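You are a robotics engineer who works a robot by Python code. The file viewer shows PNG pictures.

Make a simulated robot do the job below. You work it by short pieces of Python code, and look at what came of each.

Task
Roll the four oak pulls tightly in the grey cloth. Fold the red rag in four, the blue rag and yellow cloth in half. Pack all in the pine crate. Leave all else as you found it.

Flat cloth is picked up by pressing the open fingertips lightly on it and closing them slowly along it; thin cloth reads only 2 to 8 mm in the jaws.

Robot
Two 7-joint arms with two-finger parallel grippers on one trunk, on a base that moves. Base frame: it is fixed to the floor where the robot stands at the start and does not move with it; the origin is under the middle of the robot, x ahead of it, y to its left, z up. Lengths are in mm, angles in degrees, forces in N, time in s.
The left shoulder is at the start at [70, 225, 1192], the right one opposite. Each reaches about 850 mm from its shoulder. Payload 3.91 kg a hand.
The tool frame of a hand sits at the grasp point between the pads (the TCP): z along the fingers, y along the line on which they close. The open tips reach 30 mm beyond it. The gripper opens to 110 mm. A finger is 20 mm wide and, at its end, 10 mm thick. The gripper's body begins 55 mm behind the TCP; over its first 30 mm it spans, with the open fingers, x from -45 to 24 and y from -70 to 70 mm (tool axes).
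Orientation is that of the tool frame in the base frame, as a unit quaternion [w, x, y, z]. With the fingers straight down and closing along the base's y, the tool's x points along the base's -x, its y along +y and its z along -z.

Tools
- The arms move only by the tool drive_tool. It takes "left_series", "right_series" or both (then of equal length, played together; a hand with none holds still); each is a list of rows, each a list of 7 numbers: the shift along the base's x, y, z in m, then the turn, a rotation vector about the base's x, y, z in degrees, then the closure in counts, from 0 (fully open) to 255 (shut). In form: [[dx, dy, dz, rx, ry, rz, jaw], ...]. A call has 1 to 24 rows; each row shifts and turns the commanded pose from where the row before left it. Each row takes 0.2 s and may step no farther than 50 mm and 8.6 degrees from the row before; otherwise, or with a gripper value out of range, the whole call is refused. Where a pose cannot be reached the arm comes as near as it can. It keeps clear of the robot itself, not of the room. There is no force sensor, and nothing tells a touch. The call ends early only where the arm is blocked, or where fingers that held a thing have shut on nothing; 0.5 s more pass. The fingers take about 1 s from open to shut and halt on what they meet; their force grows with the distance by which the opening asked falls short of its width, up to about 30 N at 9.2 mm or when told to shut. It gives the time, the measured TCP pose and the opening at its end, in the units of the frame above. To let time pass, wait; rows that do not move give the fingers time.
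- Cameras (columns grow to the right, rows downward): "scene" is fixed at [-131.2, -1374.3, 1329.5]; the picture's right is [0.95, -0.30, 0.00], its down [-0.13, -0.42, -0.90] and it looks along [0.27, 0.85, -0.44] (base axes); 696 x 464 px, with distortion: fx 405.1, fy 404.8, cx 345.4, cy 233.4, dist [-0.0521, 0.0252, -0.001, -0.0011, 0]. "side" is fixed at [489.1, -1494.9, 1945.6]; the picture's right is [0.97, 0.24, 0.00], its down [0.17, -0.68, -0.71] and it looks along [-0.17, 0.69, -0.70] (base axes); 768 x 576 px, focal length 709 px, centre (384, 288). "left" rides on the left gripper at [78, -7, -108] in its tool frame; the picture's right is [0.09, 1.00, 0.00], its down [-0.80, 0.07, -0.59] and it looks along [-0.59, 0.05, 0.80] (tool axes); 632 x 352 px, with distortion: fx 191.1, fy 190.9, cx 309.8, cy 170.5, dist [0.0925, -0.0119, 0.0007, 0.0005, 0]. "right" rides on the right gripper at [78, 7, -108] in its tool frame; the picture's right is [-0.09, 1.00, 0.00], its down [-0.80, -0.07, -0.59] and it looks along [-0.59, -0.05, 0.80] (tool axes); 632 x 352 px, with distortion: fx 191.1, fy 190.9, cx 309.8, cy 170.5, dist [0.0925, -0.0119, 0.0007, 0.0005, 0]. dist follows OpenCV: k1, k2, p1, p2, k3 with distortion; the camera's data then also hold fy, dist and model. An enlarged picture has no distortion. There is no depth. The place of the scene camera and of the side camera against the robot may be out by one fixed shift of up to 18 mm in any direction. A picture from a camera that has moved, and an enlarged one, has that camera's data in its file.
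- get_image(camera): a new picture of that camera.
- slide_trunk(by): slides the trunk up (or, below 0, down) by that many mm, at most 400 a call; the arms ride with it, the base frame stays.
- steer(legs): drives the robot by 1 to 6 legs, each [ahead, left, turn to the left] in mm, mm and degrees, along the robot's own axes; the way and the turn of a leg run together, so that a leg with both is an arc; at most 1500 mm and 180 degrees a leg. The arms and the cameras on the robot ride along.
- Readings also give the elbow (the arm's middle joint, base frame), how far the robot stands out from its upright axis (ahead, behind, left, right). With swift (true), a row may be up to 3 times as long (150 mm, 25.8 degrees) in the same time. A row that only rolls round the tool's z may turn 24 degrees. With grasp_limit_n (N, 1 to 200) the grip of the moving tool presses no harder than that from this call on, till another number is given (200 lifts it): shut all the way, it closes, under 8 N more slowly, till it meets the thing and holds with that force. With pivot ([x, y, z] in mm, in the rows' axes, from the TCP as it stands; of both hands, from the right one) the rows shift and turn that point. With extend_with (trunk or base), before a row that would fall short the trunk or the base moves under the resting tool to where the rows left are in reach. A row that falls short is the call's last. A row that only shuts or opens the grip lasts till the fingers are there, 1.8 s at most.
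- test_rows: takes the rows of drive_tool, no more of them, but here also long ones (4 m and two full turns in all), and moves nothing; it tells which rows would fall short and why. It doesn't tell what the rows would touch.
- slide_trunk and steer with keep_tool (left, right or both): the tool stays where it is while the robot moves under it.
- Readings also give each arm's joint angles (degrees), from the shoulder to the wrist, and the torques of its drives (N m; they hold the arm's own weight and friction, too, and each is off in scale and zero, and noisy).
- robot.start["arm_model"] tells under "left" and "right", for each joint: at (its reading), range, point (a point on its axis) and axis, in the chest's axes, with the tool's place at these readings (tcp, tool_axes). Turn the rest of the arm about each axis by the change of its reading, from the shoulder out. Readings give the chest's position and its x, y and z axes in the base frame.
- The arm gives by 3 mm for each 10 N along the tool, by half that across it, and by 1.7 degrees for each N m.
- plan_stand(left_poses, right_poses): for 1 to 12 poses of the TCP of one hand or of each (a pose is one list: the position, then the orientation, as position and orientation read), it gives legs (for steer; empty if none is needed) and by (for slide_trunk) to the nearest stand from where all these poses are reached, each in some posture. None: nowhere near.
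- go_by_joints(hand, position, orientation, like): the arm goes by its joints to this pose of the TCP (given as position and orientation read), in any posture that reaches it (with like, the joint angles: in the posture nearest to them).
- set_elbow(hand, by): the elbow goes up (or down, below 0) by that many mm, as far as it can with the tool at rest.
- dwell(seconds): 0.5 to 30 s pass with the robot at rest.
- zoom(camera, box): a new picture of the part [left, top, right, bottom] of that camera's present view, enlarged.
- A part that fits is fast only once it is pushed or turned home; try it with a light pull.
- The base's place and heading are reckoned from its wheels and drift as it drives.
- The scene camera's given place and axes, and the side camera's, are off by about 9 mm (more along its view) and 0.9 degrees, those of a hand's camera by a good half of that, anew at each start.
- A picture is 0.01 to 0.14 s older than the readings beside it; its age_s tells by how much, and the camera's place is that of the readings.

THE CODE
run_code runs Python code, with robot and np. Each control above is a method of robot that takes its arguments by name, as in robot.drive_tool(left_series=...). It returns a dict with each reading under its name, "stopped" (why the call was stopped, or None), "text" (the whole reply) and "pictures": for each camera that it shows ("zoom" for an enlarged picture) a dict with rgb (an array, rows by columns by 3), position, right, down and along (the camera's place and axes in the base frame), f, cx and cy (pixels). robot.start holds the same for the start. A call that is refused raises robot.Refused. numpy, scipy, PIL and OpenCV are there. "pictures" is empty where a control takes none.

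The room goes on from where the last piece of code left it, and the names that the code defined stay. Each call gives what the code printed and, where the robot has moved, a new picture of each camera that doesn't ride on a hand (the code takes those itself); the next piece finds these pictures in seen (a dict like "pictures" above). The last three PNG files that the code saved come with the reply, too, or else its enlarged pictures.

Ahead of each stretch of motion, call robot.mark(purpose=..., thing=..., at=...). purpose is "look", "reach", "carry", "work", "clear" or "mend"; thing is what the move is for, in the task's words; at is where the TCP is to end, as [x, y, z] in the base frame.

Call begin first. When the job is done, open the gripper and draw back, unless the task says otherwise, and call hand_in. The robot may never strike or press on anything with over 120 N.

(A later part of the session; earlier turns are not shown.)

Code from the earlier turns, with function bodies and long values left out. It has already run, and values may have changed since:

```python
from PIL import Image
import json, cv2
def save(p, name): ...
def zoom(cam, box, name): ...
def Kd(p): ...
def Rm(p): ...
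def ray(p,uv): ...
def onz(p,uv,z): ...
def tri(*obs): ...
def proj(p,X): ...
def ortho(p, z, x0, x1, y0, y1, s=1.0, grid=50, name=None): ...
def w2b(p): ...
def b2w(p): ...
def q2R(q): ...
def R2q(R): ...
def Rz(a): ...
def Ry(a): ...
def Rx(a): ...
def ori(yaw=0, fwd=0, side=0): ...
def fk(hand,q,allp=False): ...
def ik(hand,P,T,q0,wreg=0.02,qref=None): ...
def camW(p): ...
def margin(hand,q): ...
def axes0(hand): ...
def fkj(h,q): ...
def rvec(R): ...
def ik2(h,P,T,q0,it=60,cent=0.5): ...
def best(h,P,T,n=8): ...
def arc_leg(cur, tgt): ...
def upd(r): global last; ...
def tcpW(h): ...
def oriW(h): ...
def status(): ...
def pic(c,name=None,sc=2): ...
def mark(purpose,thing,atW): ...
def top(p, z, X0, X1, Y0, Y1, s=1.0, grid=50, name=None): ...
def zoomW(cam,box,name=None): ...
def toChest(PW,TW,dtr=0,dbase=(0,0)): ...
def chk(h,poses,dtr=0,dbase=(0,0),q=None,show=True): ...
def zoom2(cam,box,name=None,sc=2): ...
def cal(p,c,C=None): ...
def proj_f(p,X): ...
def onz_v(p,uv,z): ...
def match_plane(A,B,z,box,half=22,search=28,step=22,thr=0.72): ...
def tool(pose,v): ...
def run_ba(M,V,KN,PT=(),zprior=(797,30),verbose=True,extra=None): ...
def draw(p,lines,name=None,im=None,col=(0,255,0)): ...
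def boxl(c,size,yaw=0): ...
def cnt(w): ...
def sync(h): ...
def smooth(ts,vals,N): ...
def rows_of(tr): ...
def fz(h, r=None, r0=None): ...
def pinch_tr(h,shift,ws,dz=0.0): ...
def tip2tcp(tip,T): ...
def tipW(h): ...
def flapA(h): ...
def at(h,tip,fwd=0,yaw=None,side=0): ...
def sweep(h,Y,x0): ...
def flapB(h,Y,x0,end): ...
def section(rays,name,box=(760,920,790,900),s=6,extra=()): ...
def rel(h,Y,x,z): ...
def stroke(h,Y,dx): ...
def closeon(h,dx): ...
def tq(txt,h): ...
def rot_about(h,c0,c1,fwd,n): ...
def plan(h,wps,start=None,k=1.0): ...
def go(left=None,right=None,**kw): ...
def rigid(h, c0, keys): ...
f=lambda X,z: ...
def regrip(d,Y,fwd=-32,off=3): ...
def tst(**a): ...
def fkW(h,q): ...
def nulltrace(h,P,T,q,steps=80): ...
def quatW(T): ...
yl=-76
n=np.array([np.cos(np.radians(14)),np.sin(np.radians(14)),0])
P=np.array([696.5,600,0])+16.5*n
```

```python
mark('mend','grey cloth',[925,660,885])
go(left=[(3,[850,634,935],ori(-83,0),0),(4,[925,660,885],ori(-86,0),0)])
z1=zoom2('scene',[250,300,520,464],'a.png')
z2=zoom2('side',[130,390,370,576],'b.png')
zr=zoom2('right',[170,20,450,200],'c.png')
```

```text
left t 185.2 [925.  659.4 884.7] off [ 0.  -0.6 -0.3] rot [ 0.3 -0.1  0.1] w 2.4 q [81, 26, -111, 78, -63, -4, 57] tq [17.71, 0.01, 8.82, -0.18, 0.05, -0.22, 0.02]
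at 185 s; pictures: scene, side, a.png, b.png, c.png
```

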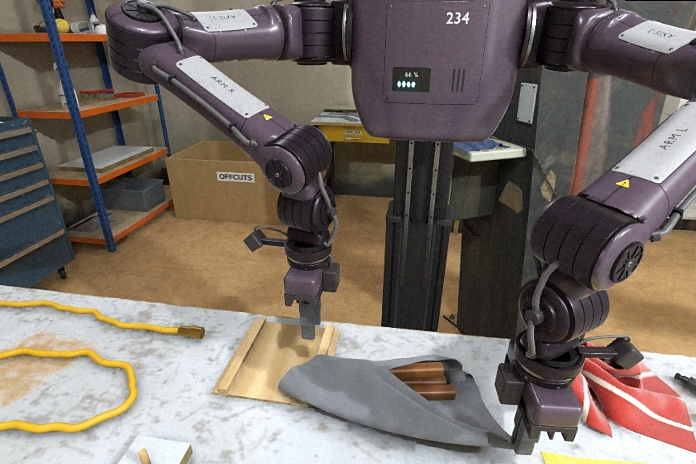

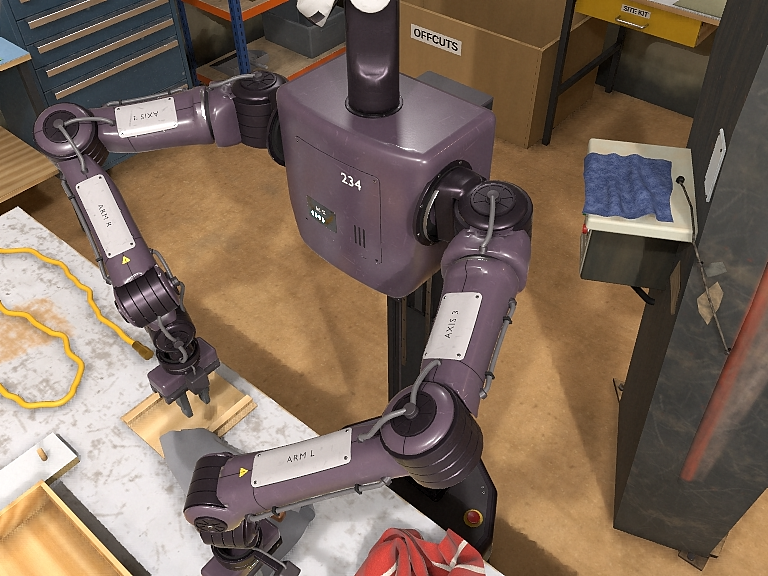

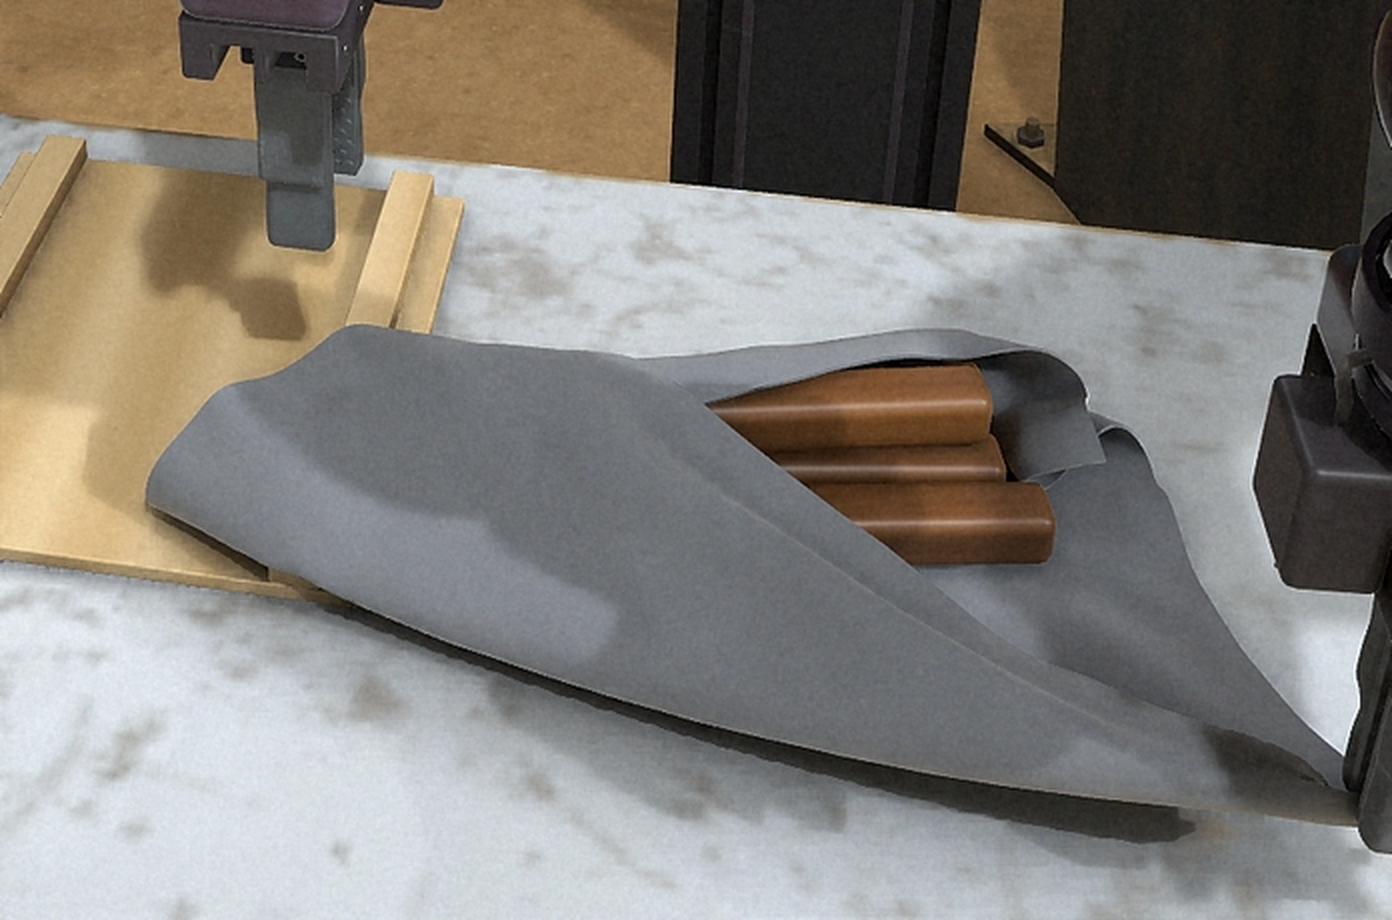

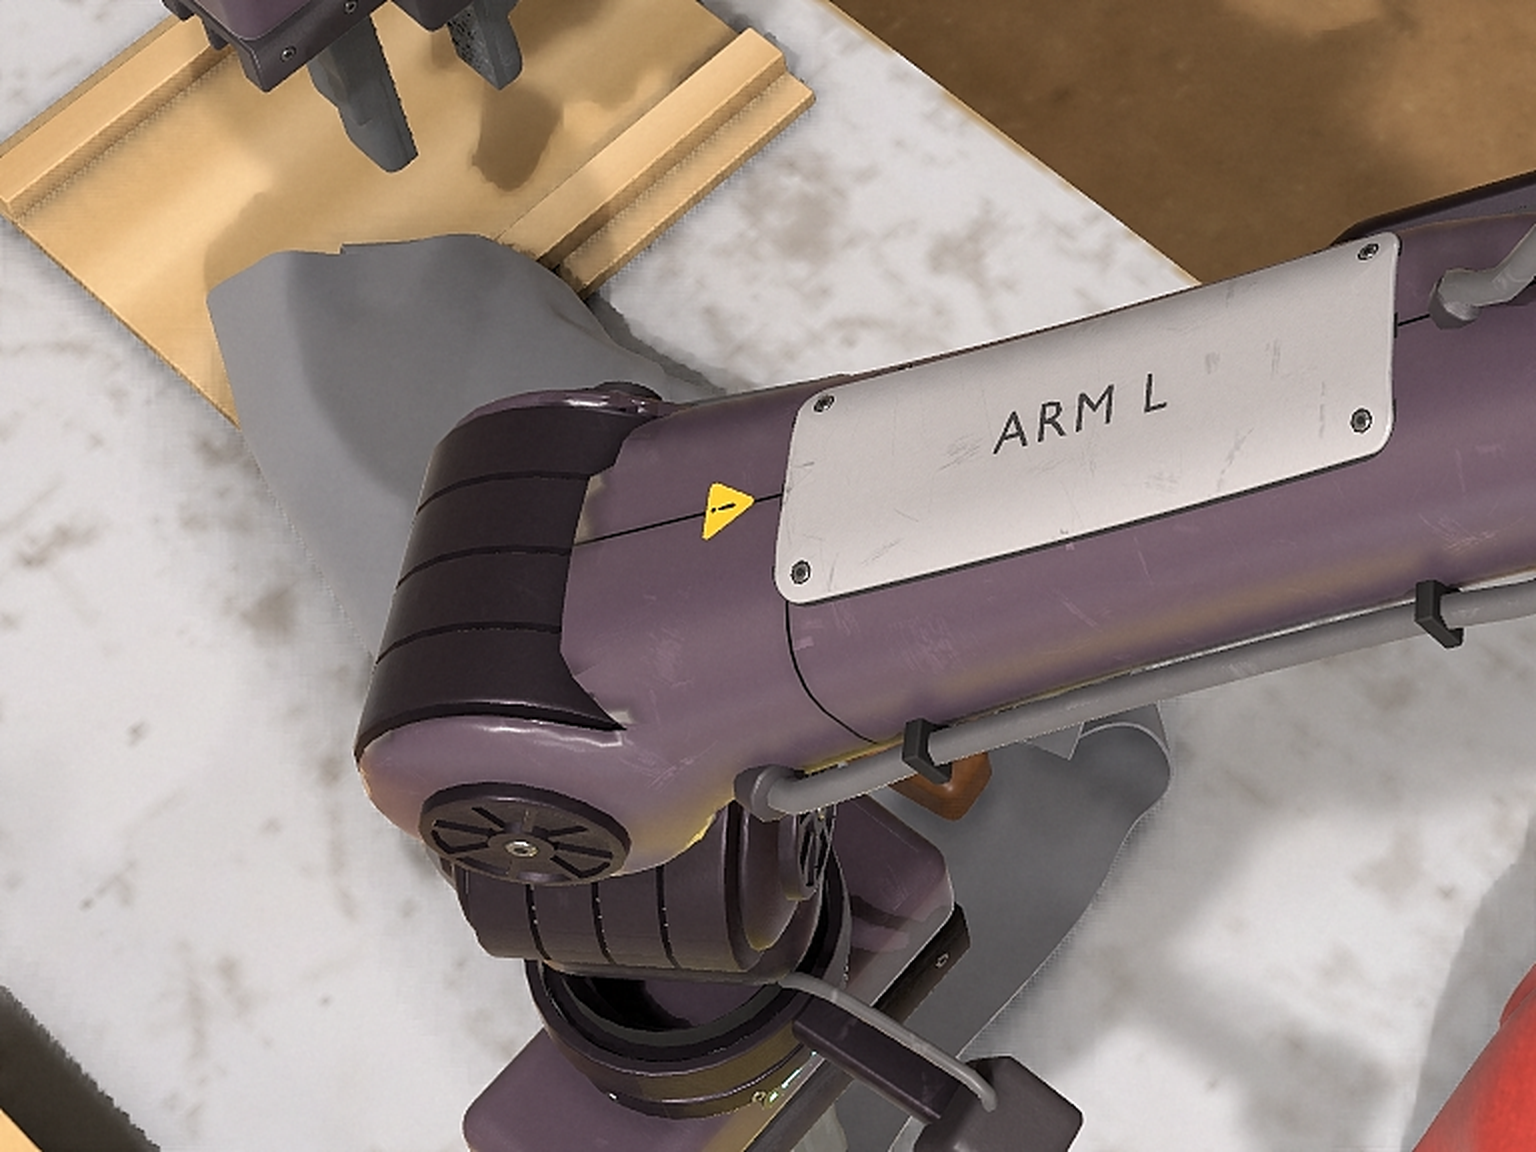

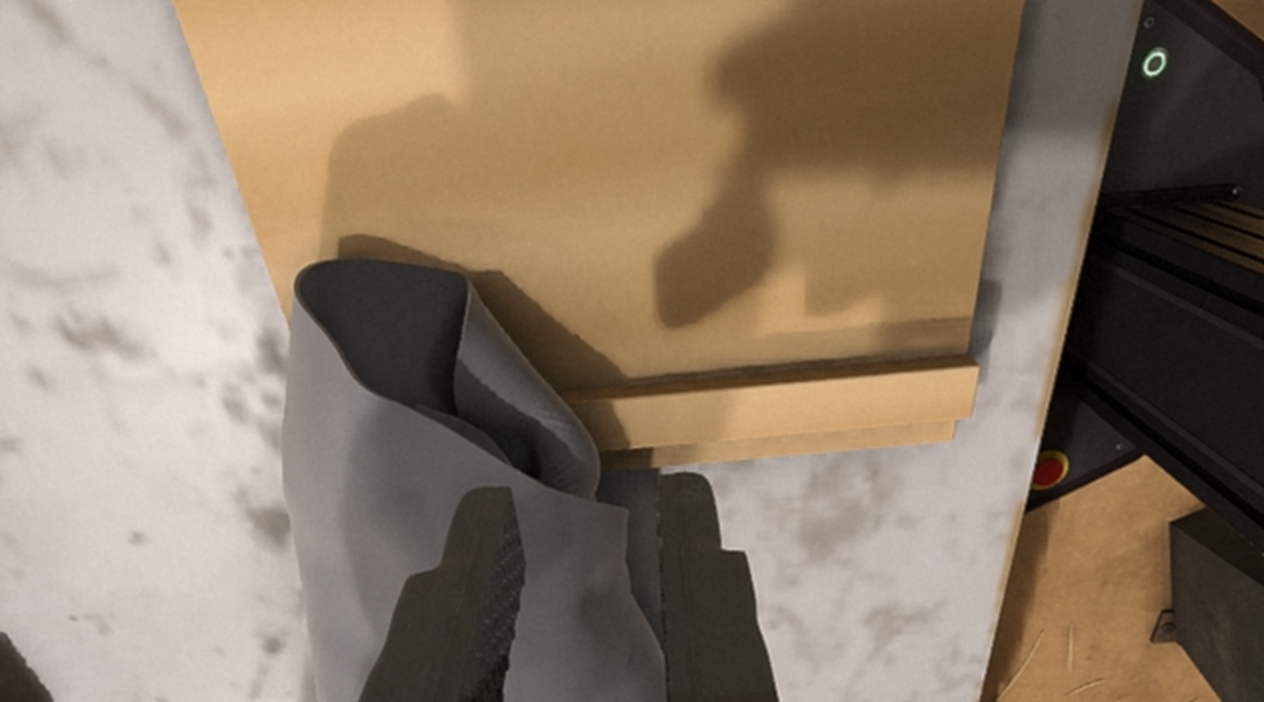

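```python
R_=cal(zr,'right')
zs=zoom2('scene',[270,340,370,410]);zd=zoom2('side',[150,410,240,480])
S,D=cal(zs,'scene'),cal(zd,'side')
def epi(p,uv,q,zs_,name,col=(0,255,0),im=None):
    im=q['rgb'].copy() if im is None else im
    for z in zs_:
        X=onz(p,uv,z);u=proj_f(q,X[None])[0] if np.ndim(proj_f(q,X[None]))>1 else proj_f(q,X[None])
        u=np.ravel(u);cv2.circle(im,(int(u[0]),int(u[1])),3,col,-1);cv2.putText(im,str(z),(int(u[0])+5,int(u[1])),0,0.5,col,1)
    if name: Image.fromarray(im).save(name)
    return im
epi(R_,(627,510),S,range(810,870,10),'a.png');epi(R_,(627,510),D,range(810,870,10),'b.png')
for z in range(810,870,10): print(np.round(onz(R_,(627,510),z),1))
zr2=zoom2('right',[230,70,370,215],'c.png')
```

```text
[775.6 392.8 810. ]
[775.1 386.9 820. ]
[774.6 381.1 830. ]
[774.2 375.2 840. ]
[773.7 369.4 850. ]
[773.2 363.5 860. ]
at 185 s; pictures: a.png, b.png, c.png
```

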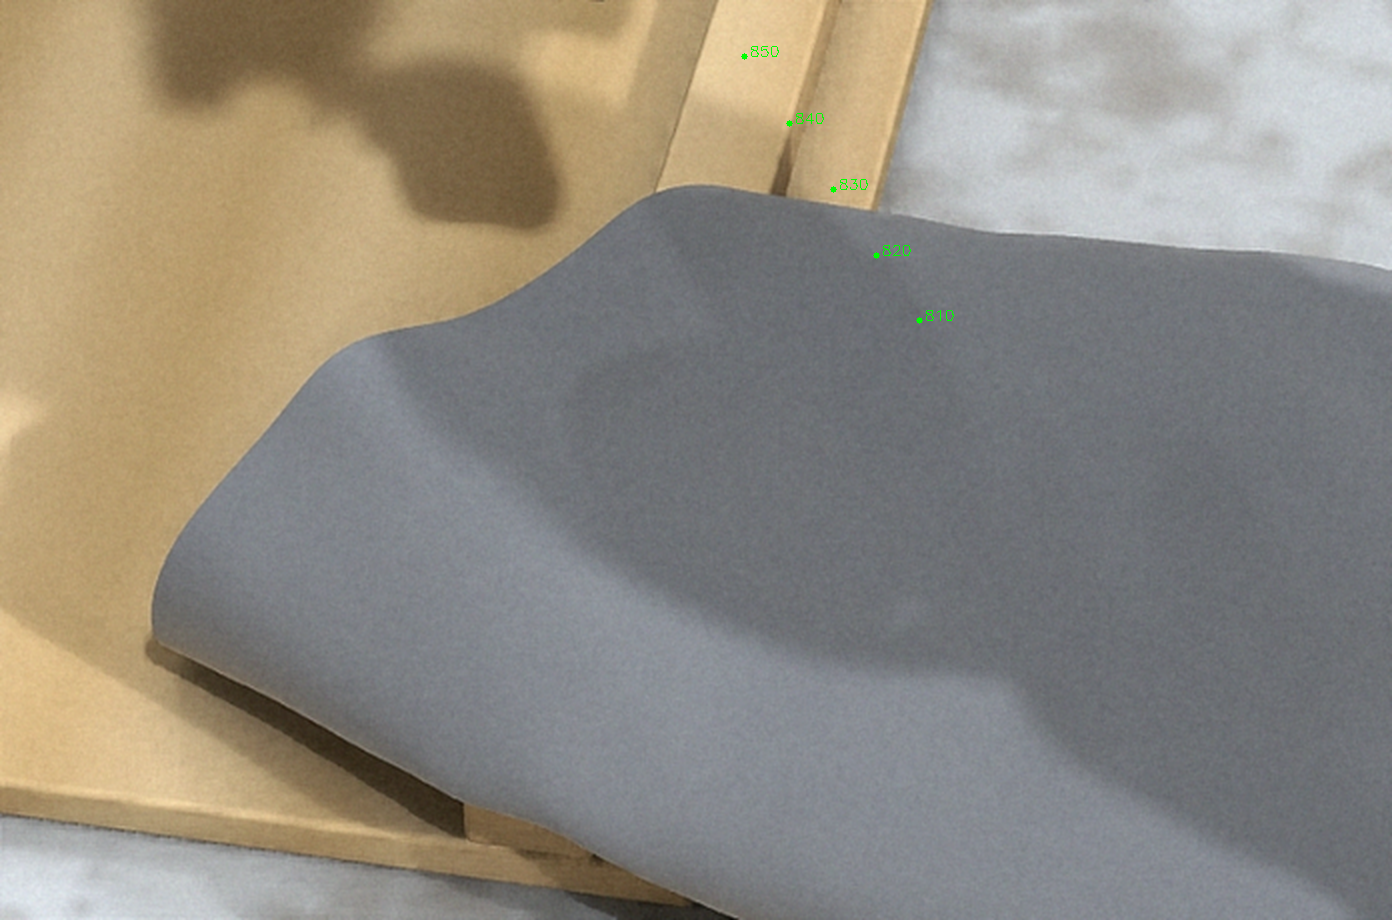

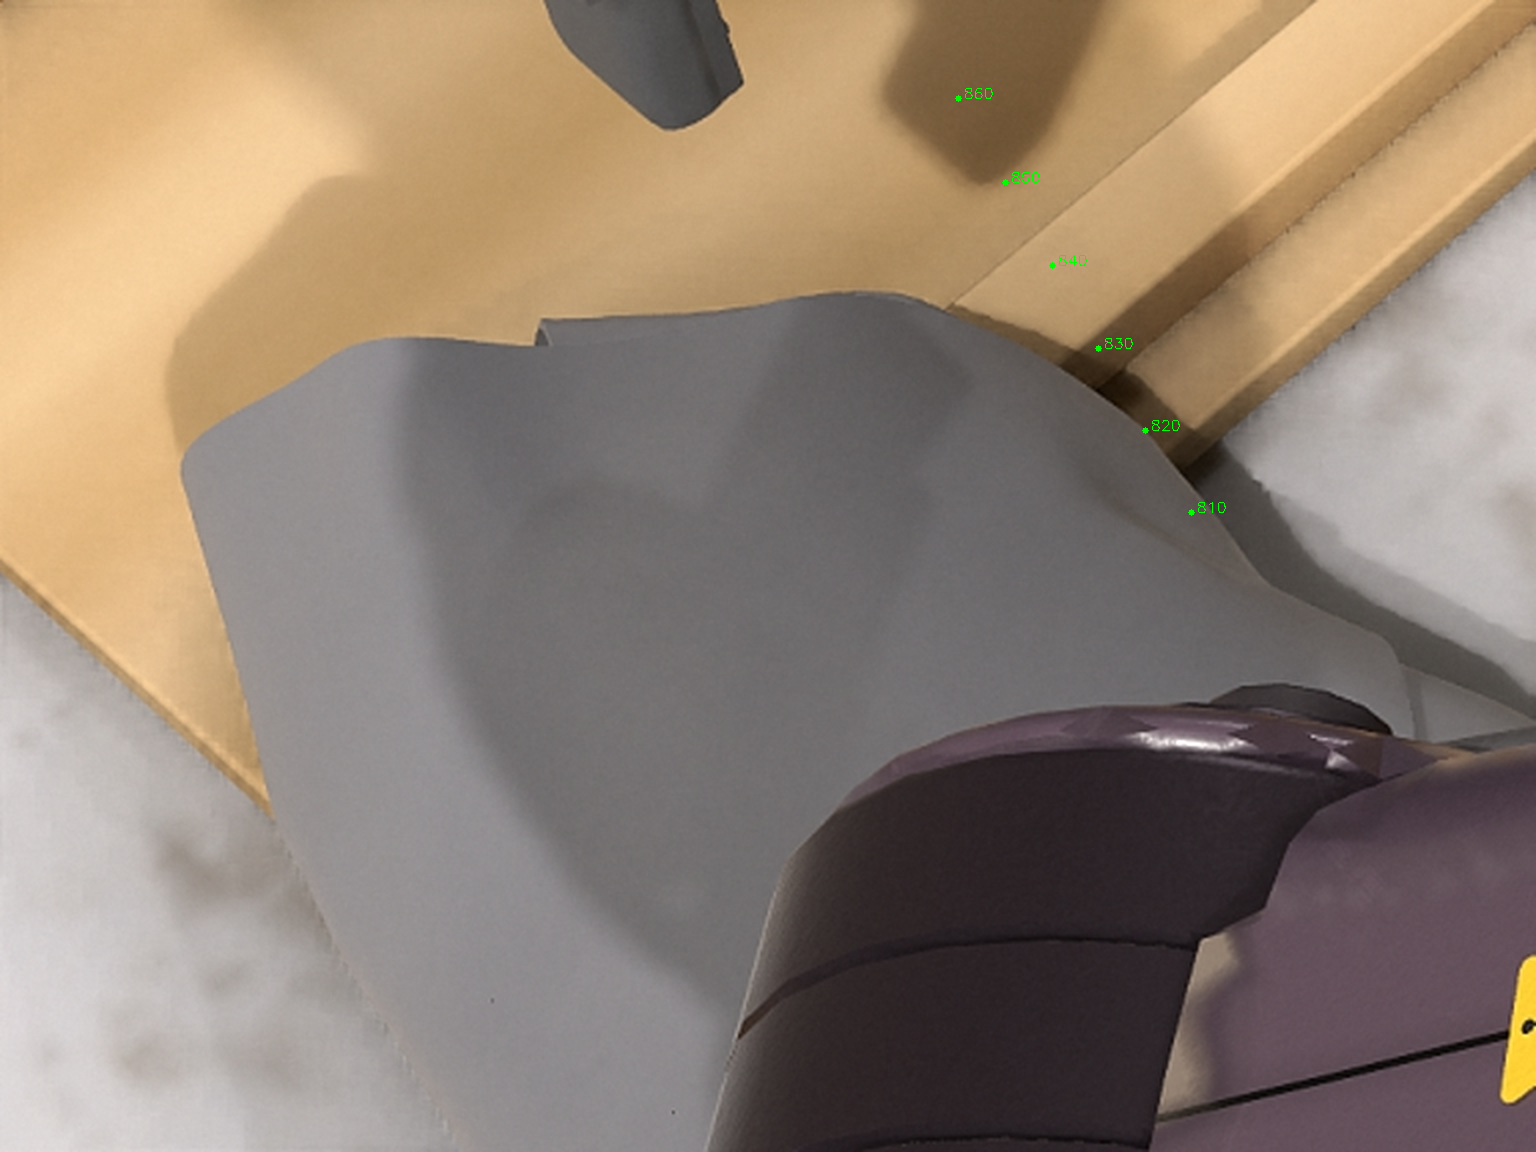

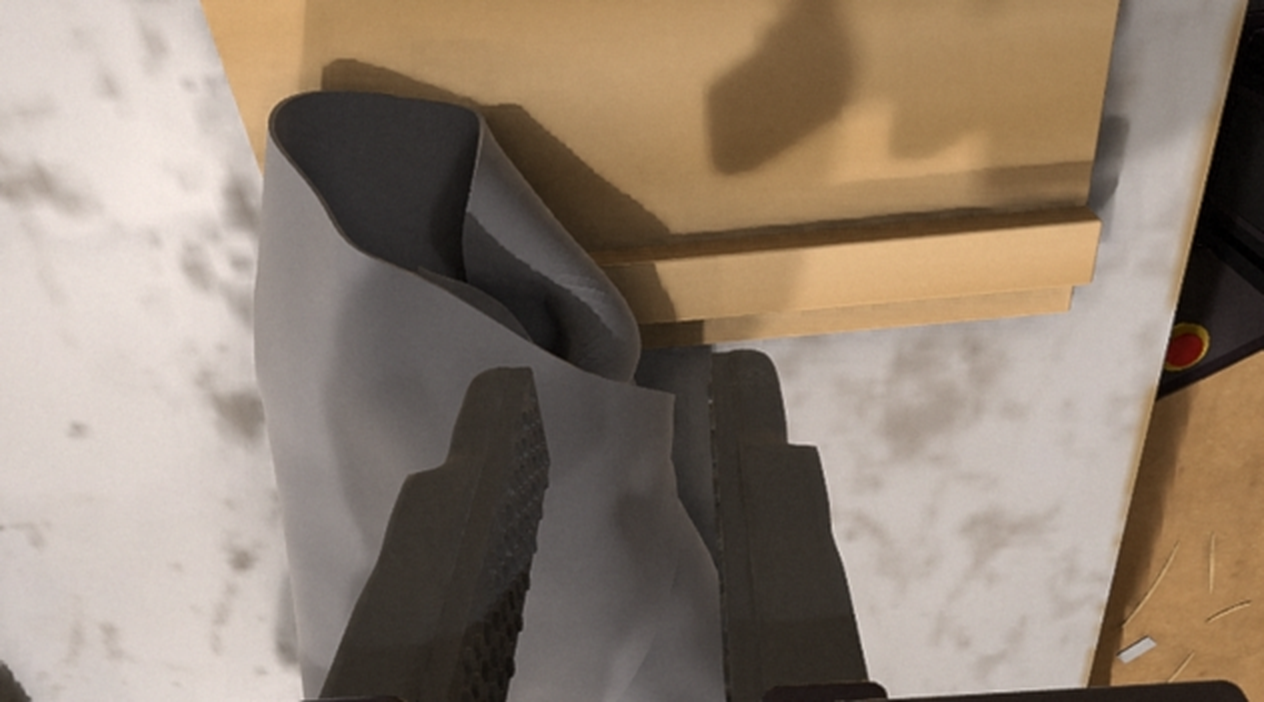

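```python
zs=zoom2('scene',[380,345,500,425],'a.png')
pl=pic('left','b.png')
zl=zoom2('left',[130,100,330,215],'c.png')
```

```text
at 185 s; pictures: a.png, b.png, c.png
```

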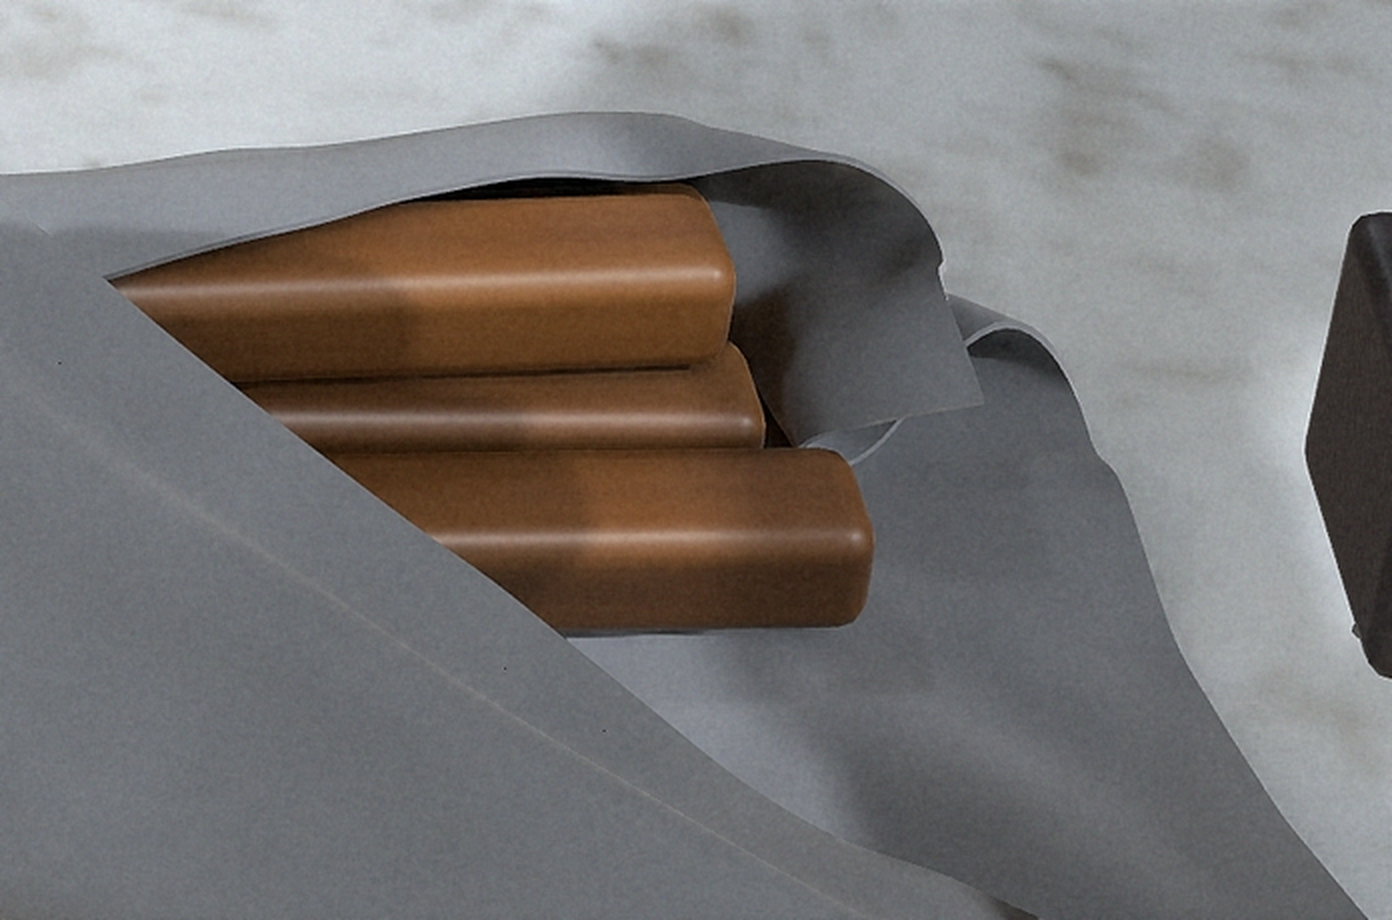

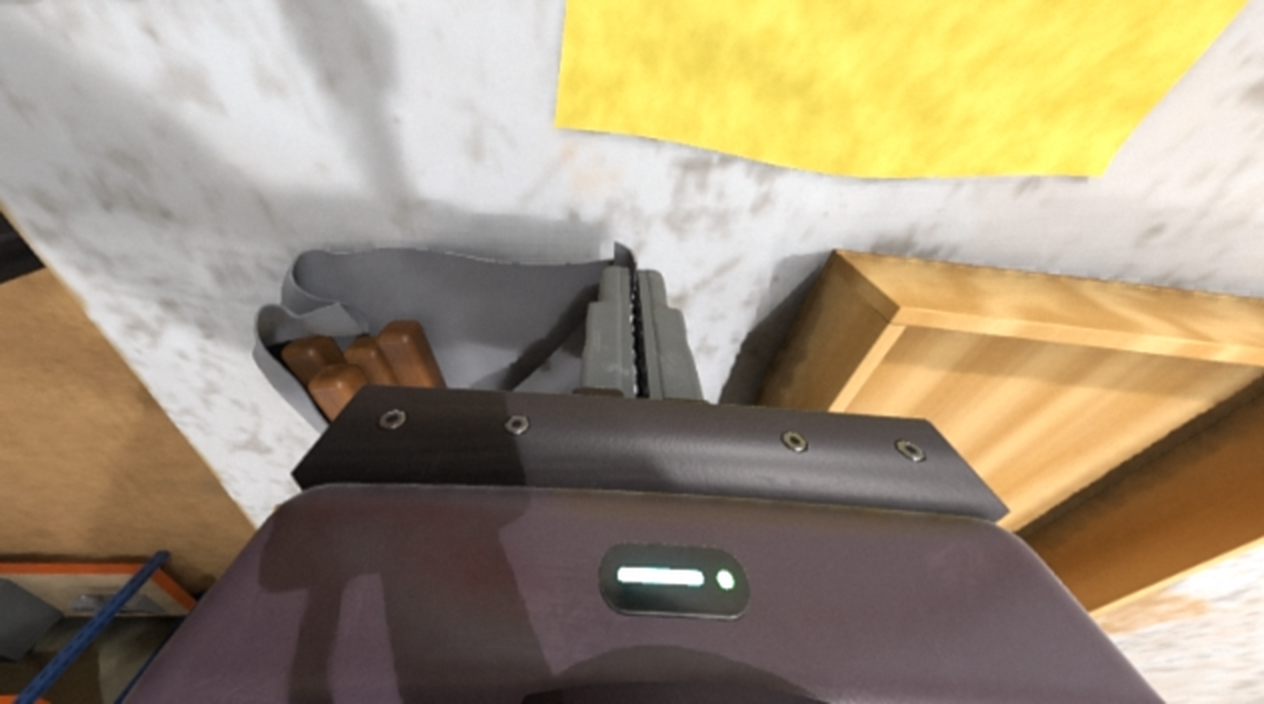

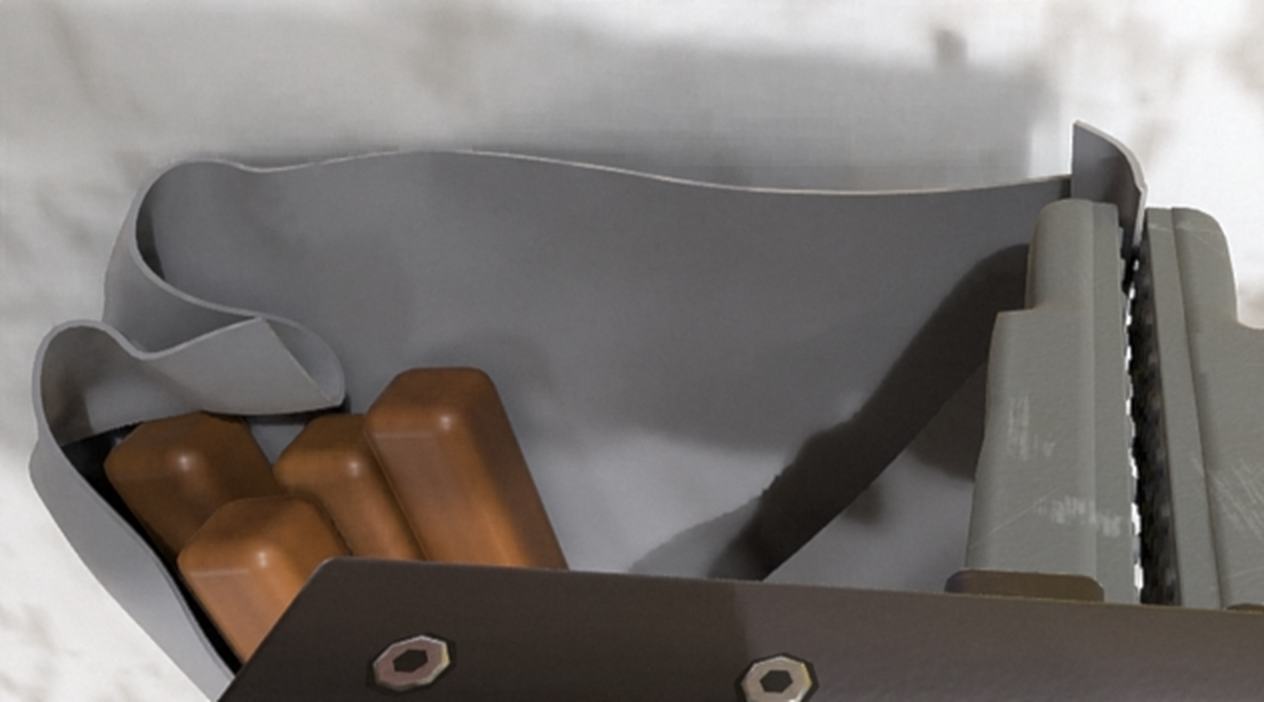

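```python
S,L=cal(zs,'scene'),cal(zl,'left')
# specular corner highlights / corners
for nm,a,b in [('P1',(857,538),(447,420)),('P2',(755,425),(353,468)),('P3',(718,272),(263,557))]:
    print(nm,tri((S,a),(L,b)))
print('P4',onz(L,(186,462),820))
for nm,z,uvs in [('P1',820,[(857,538),(440,542)]),('P2',820,[(755,425),(280,424)]),('P3',840,[(718,272),(140,293)])]:
    p=[onz(S,u,z) for u in uvs];d=p[0]-p[1];print(nm,np.round(p,1),np.degrees(np.arctan2(-d[0],d[1])))
```

```text
P1 (array([812.45896345, 587.97196423, 817.56550205]), [0.3701040866518436, 0.3701040866518529])
P2 (array([794.13160983, 574.64362513, 818.53631616]), [0.07530225939152027, 0.0753022593917464])
P3 (array([785.93079499, 567.89365926, 837.81761585]), [0.5530326138309071, 0.5530326138310198])
P4 [764.60830841 572.53019038 820.        ]
P1 [[814.3 587.5 820. ]
 [825.2 530.2 820. ]] 10.700285700764534
P2 [[795.7 574.4 820. ]
 [807.4 507.2 820. ]] 9.844289531959568
P3 [[787.5 567.5 840. ]
 [806.  486.  840. ]] 12.798324760933085
at 185 s; pictures: none, as the robot has not moved
```

```python
Pl,Tl=at('left',[962,642,822],0,yaw=-86,side=-14)
wl=[(5,Pl,Tl,0)];wr=[(6,[840,548,905],ori(90,0),0)]
print(tst(left=wl,right=wr))
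t=tst(left=wl+[(2,None,None,None)],right=wr+[(3,[843,560,836],None,0),(5,[940,480,835],None,0),(4,[975,400,835],None,0)]);print(t)
```

```text
every row is in reach
every row is in reach
at 185 s; pictures: scene, side
```

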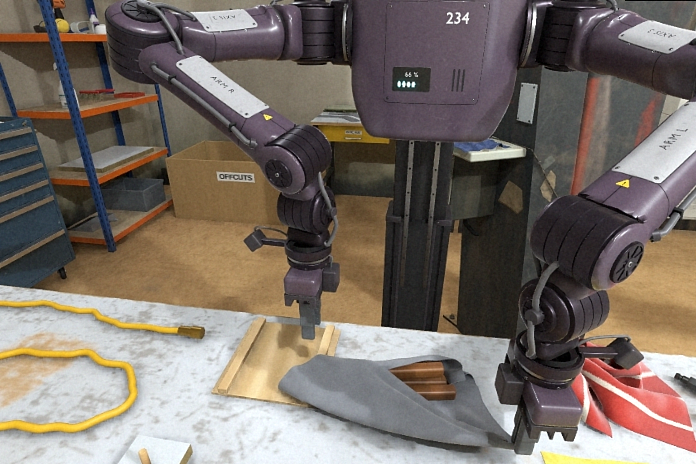

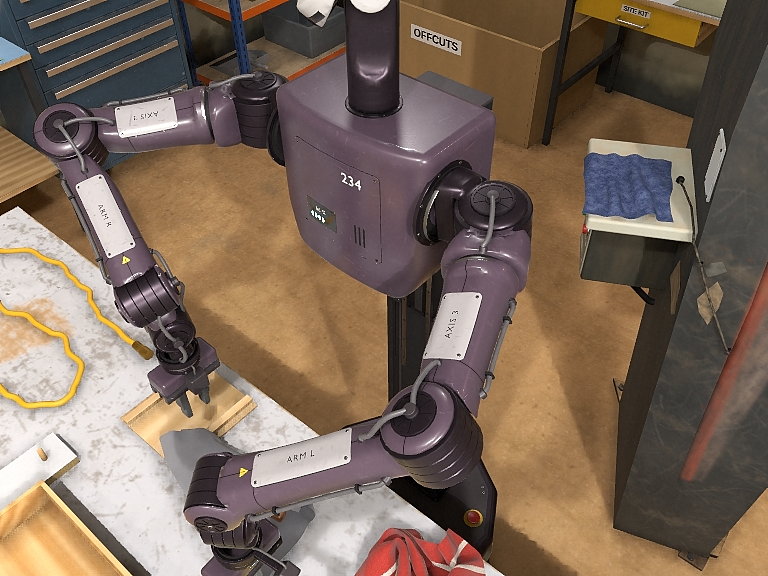

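```python
mark('mend','grey cloth',[840,548,905])
go(left=wl,right=wr)
z1=zoom2('scene',[270,320,540,464],'a.png')
pr=pic('right','c.png')
d=top(cal(pr,'right'),820,700,1020,420,700,s=3,grid=25,name='b.png')
```

```text
left t 187.6 [962.2 649.2 851. ] off [ 0.2 -0.1 -0.1] rot [0.1 0.2 0.2] w 2.4 q [74, 26, -109, 65, -52, 8, 46] tq [18.52, 0.67, 8.38, 0.01, 0.24, 0.11, 0.09]
right t 187.6 [842.3 547.2 904.6] off [ 2.3 -0.8 -0.4] rot [ 0.1  0.1 -0.2] w 0.0 q [83, 3, -113, 82, -66, -4, 79] tq [23.12, -0.03, 7.13, 1.01, 0.11, 0.08, -0.09]
at 188 s; pictures: scene, side, a.png, c.png, b.png
```

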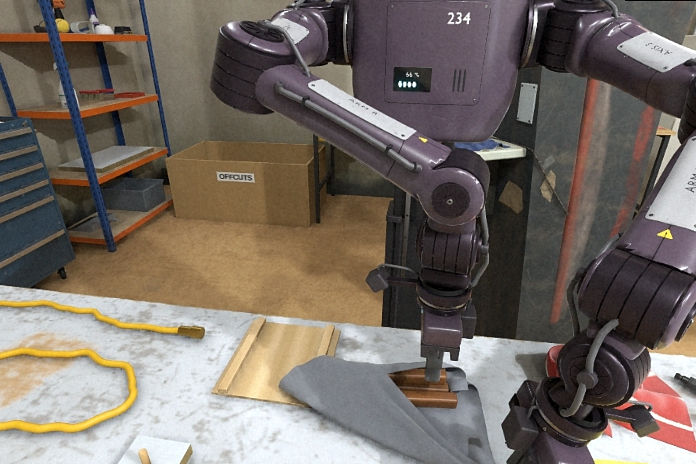

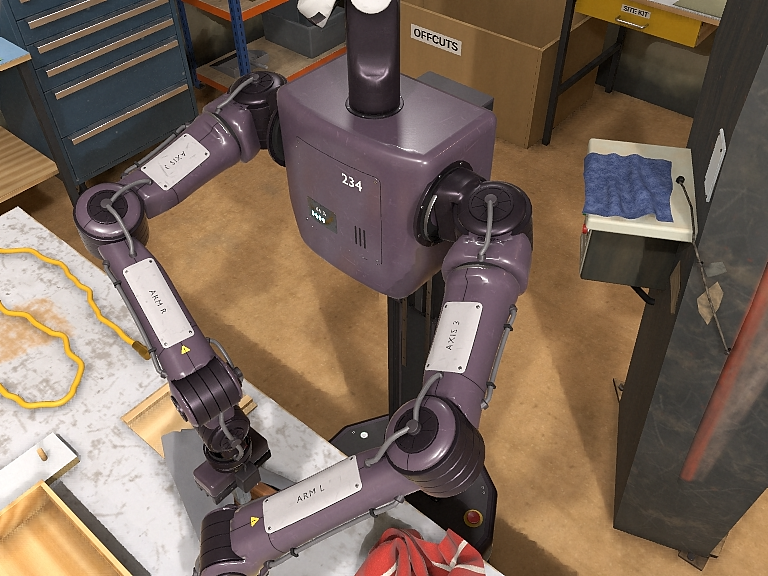

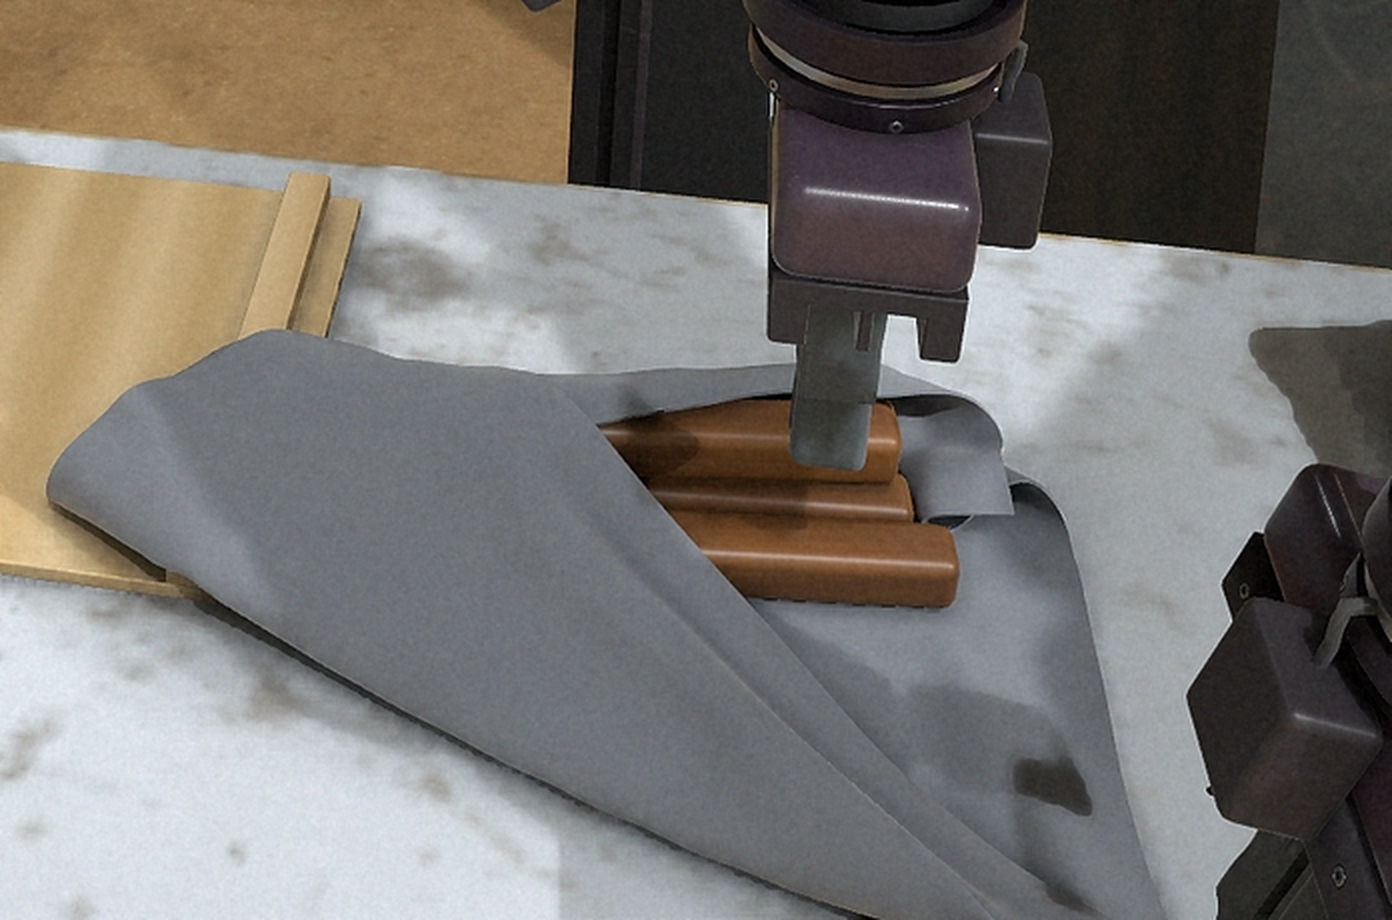

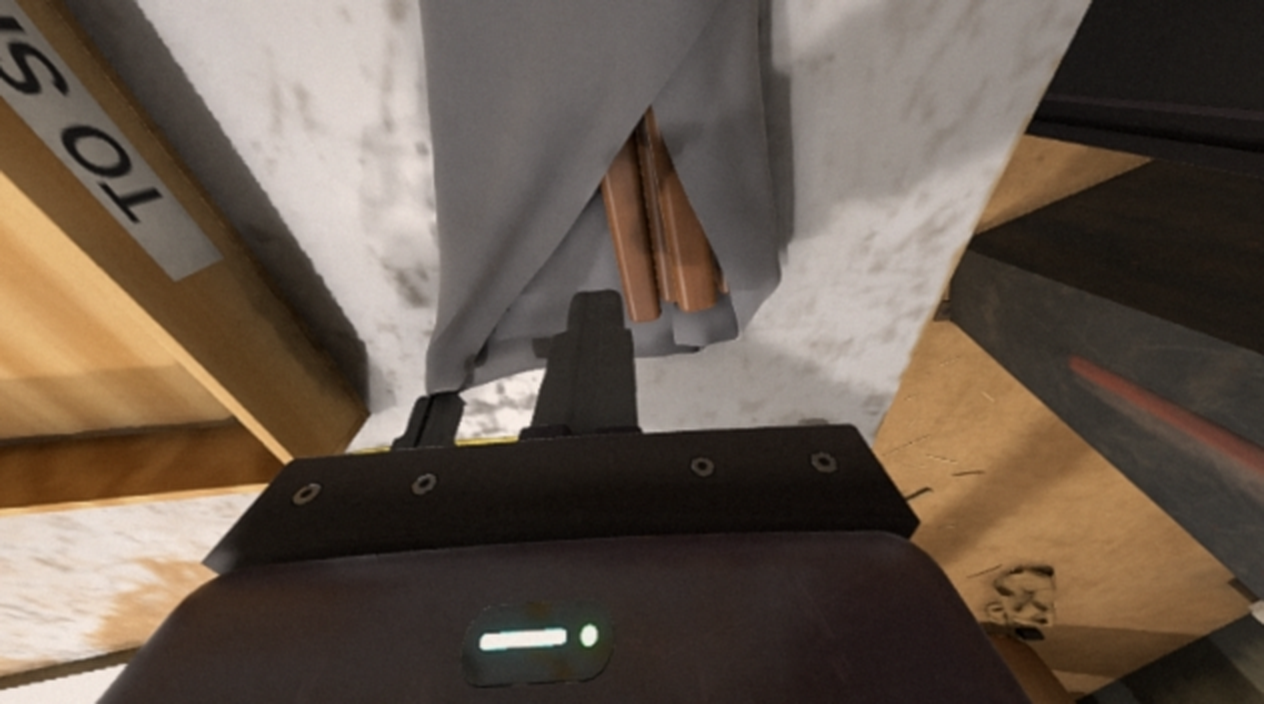

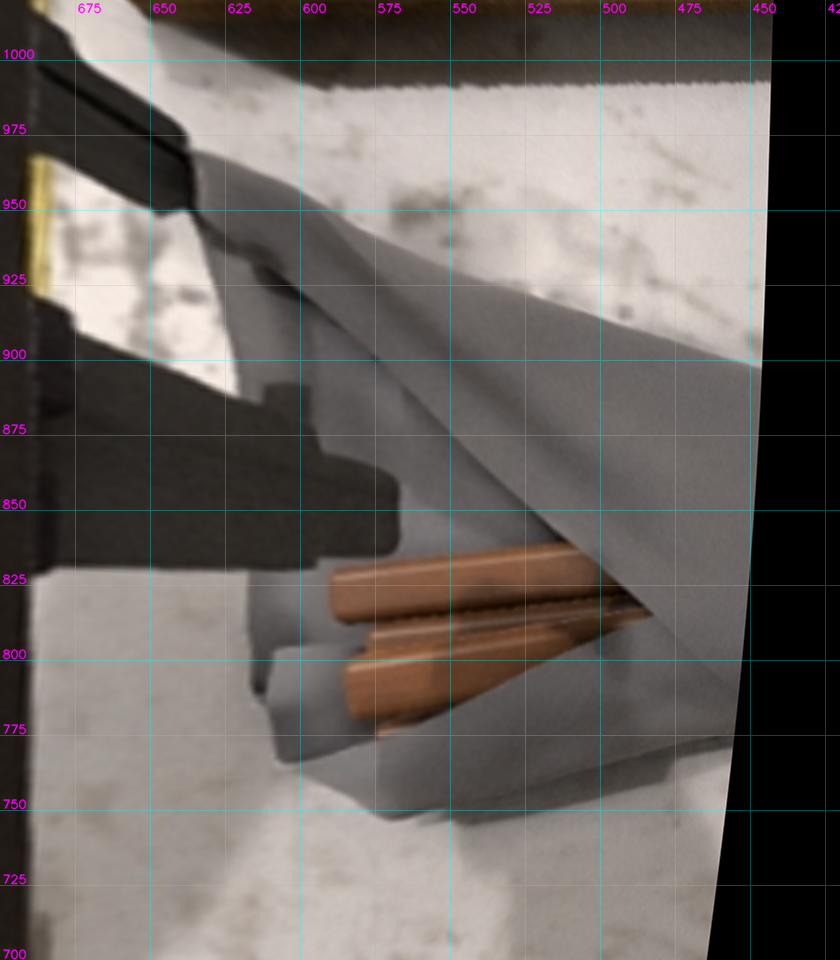

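```python
wr=[(3,[856,567,840],None,0),(2,[872,545,835.5],None,0),(3,[908,497,834.5],None,0),(3,[945,430,834.5],None,0),(3,[965,372,834.5],None,0),(2,[984,340,835],ori(90,6),0)]
print(tst(right=wr))
mark('mend','grey cloth',[984,340,835])
go(right=wr)
z1=zoom2('scene',[250,320,540,464],'a.png')
z2=zoom2('side',[70,390,330,576],'b.png')
pr=pic('right','c.png')
```

```text
every row is in reach
right t 192.1 [985.1 339.5 834.5] off [ 1.1 -0.5 -0.5] rot [-0.2 -0.  -0.1] w 0.0 q [80, 19, -125, 62, -48, 4, 49] tq [26.38, 0.72, 5.29, -2.34, 0.17, 0.0, -0.03]
at 192 s; pictures: scene, side, a.png, b.png, c.png
```

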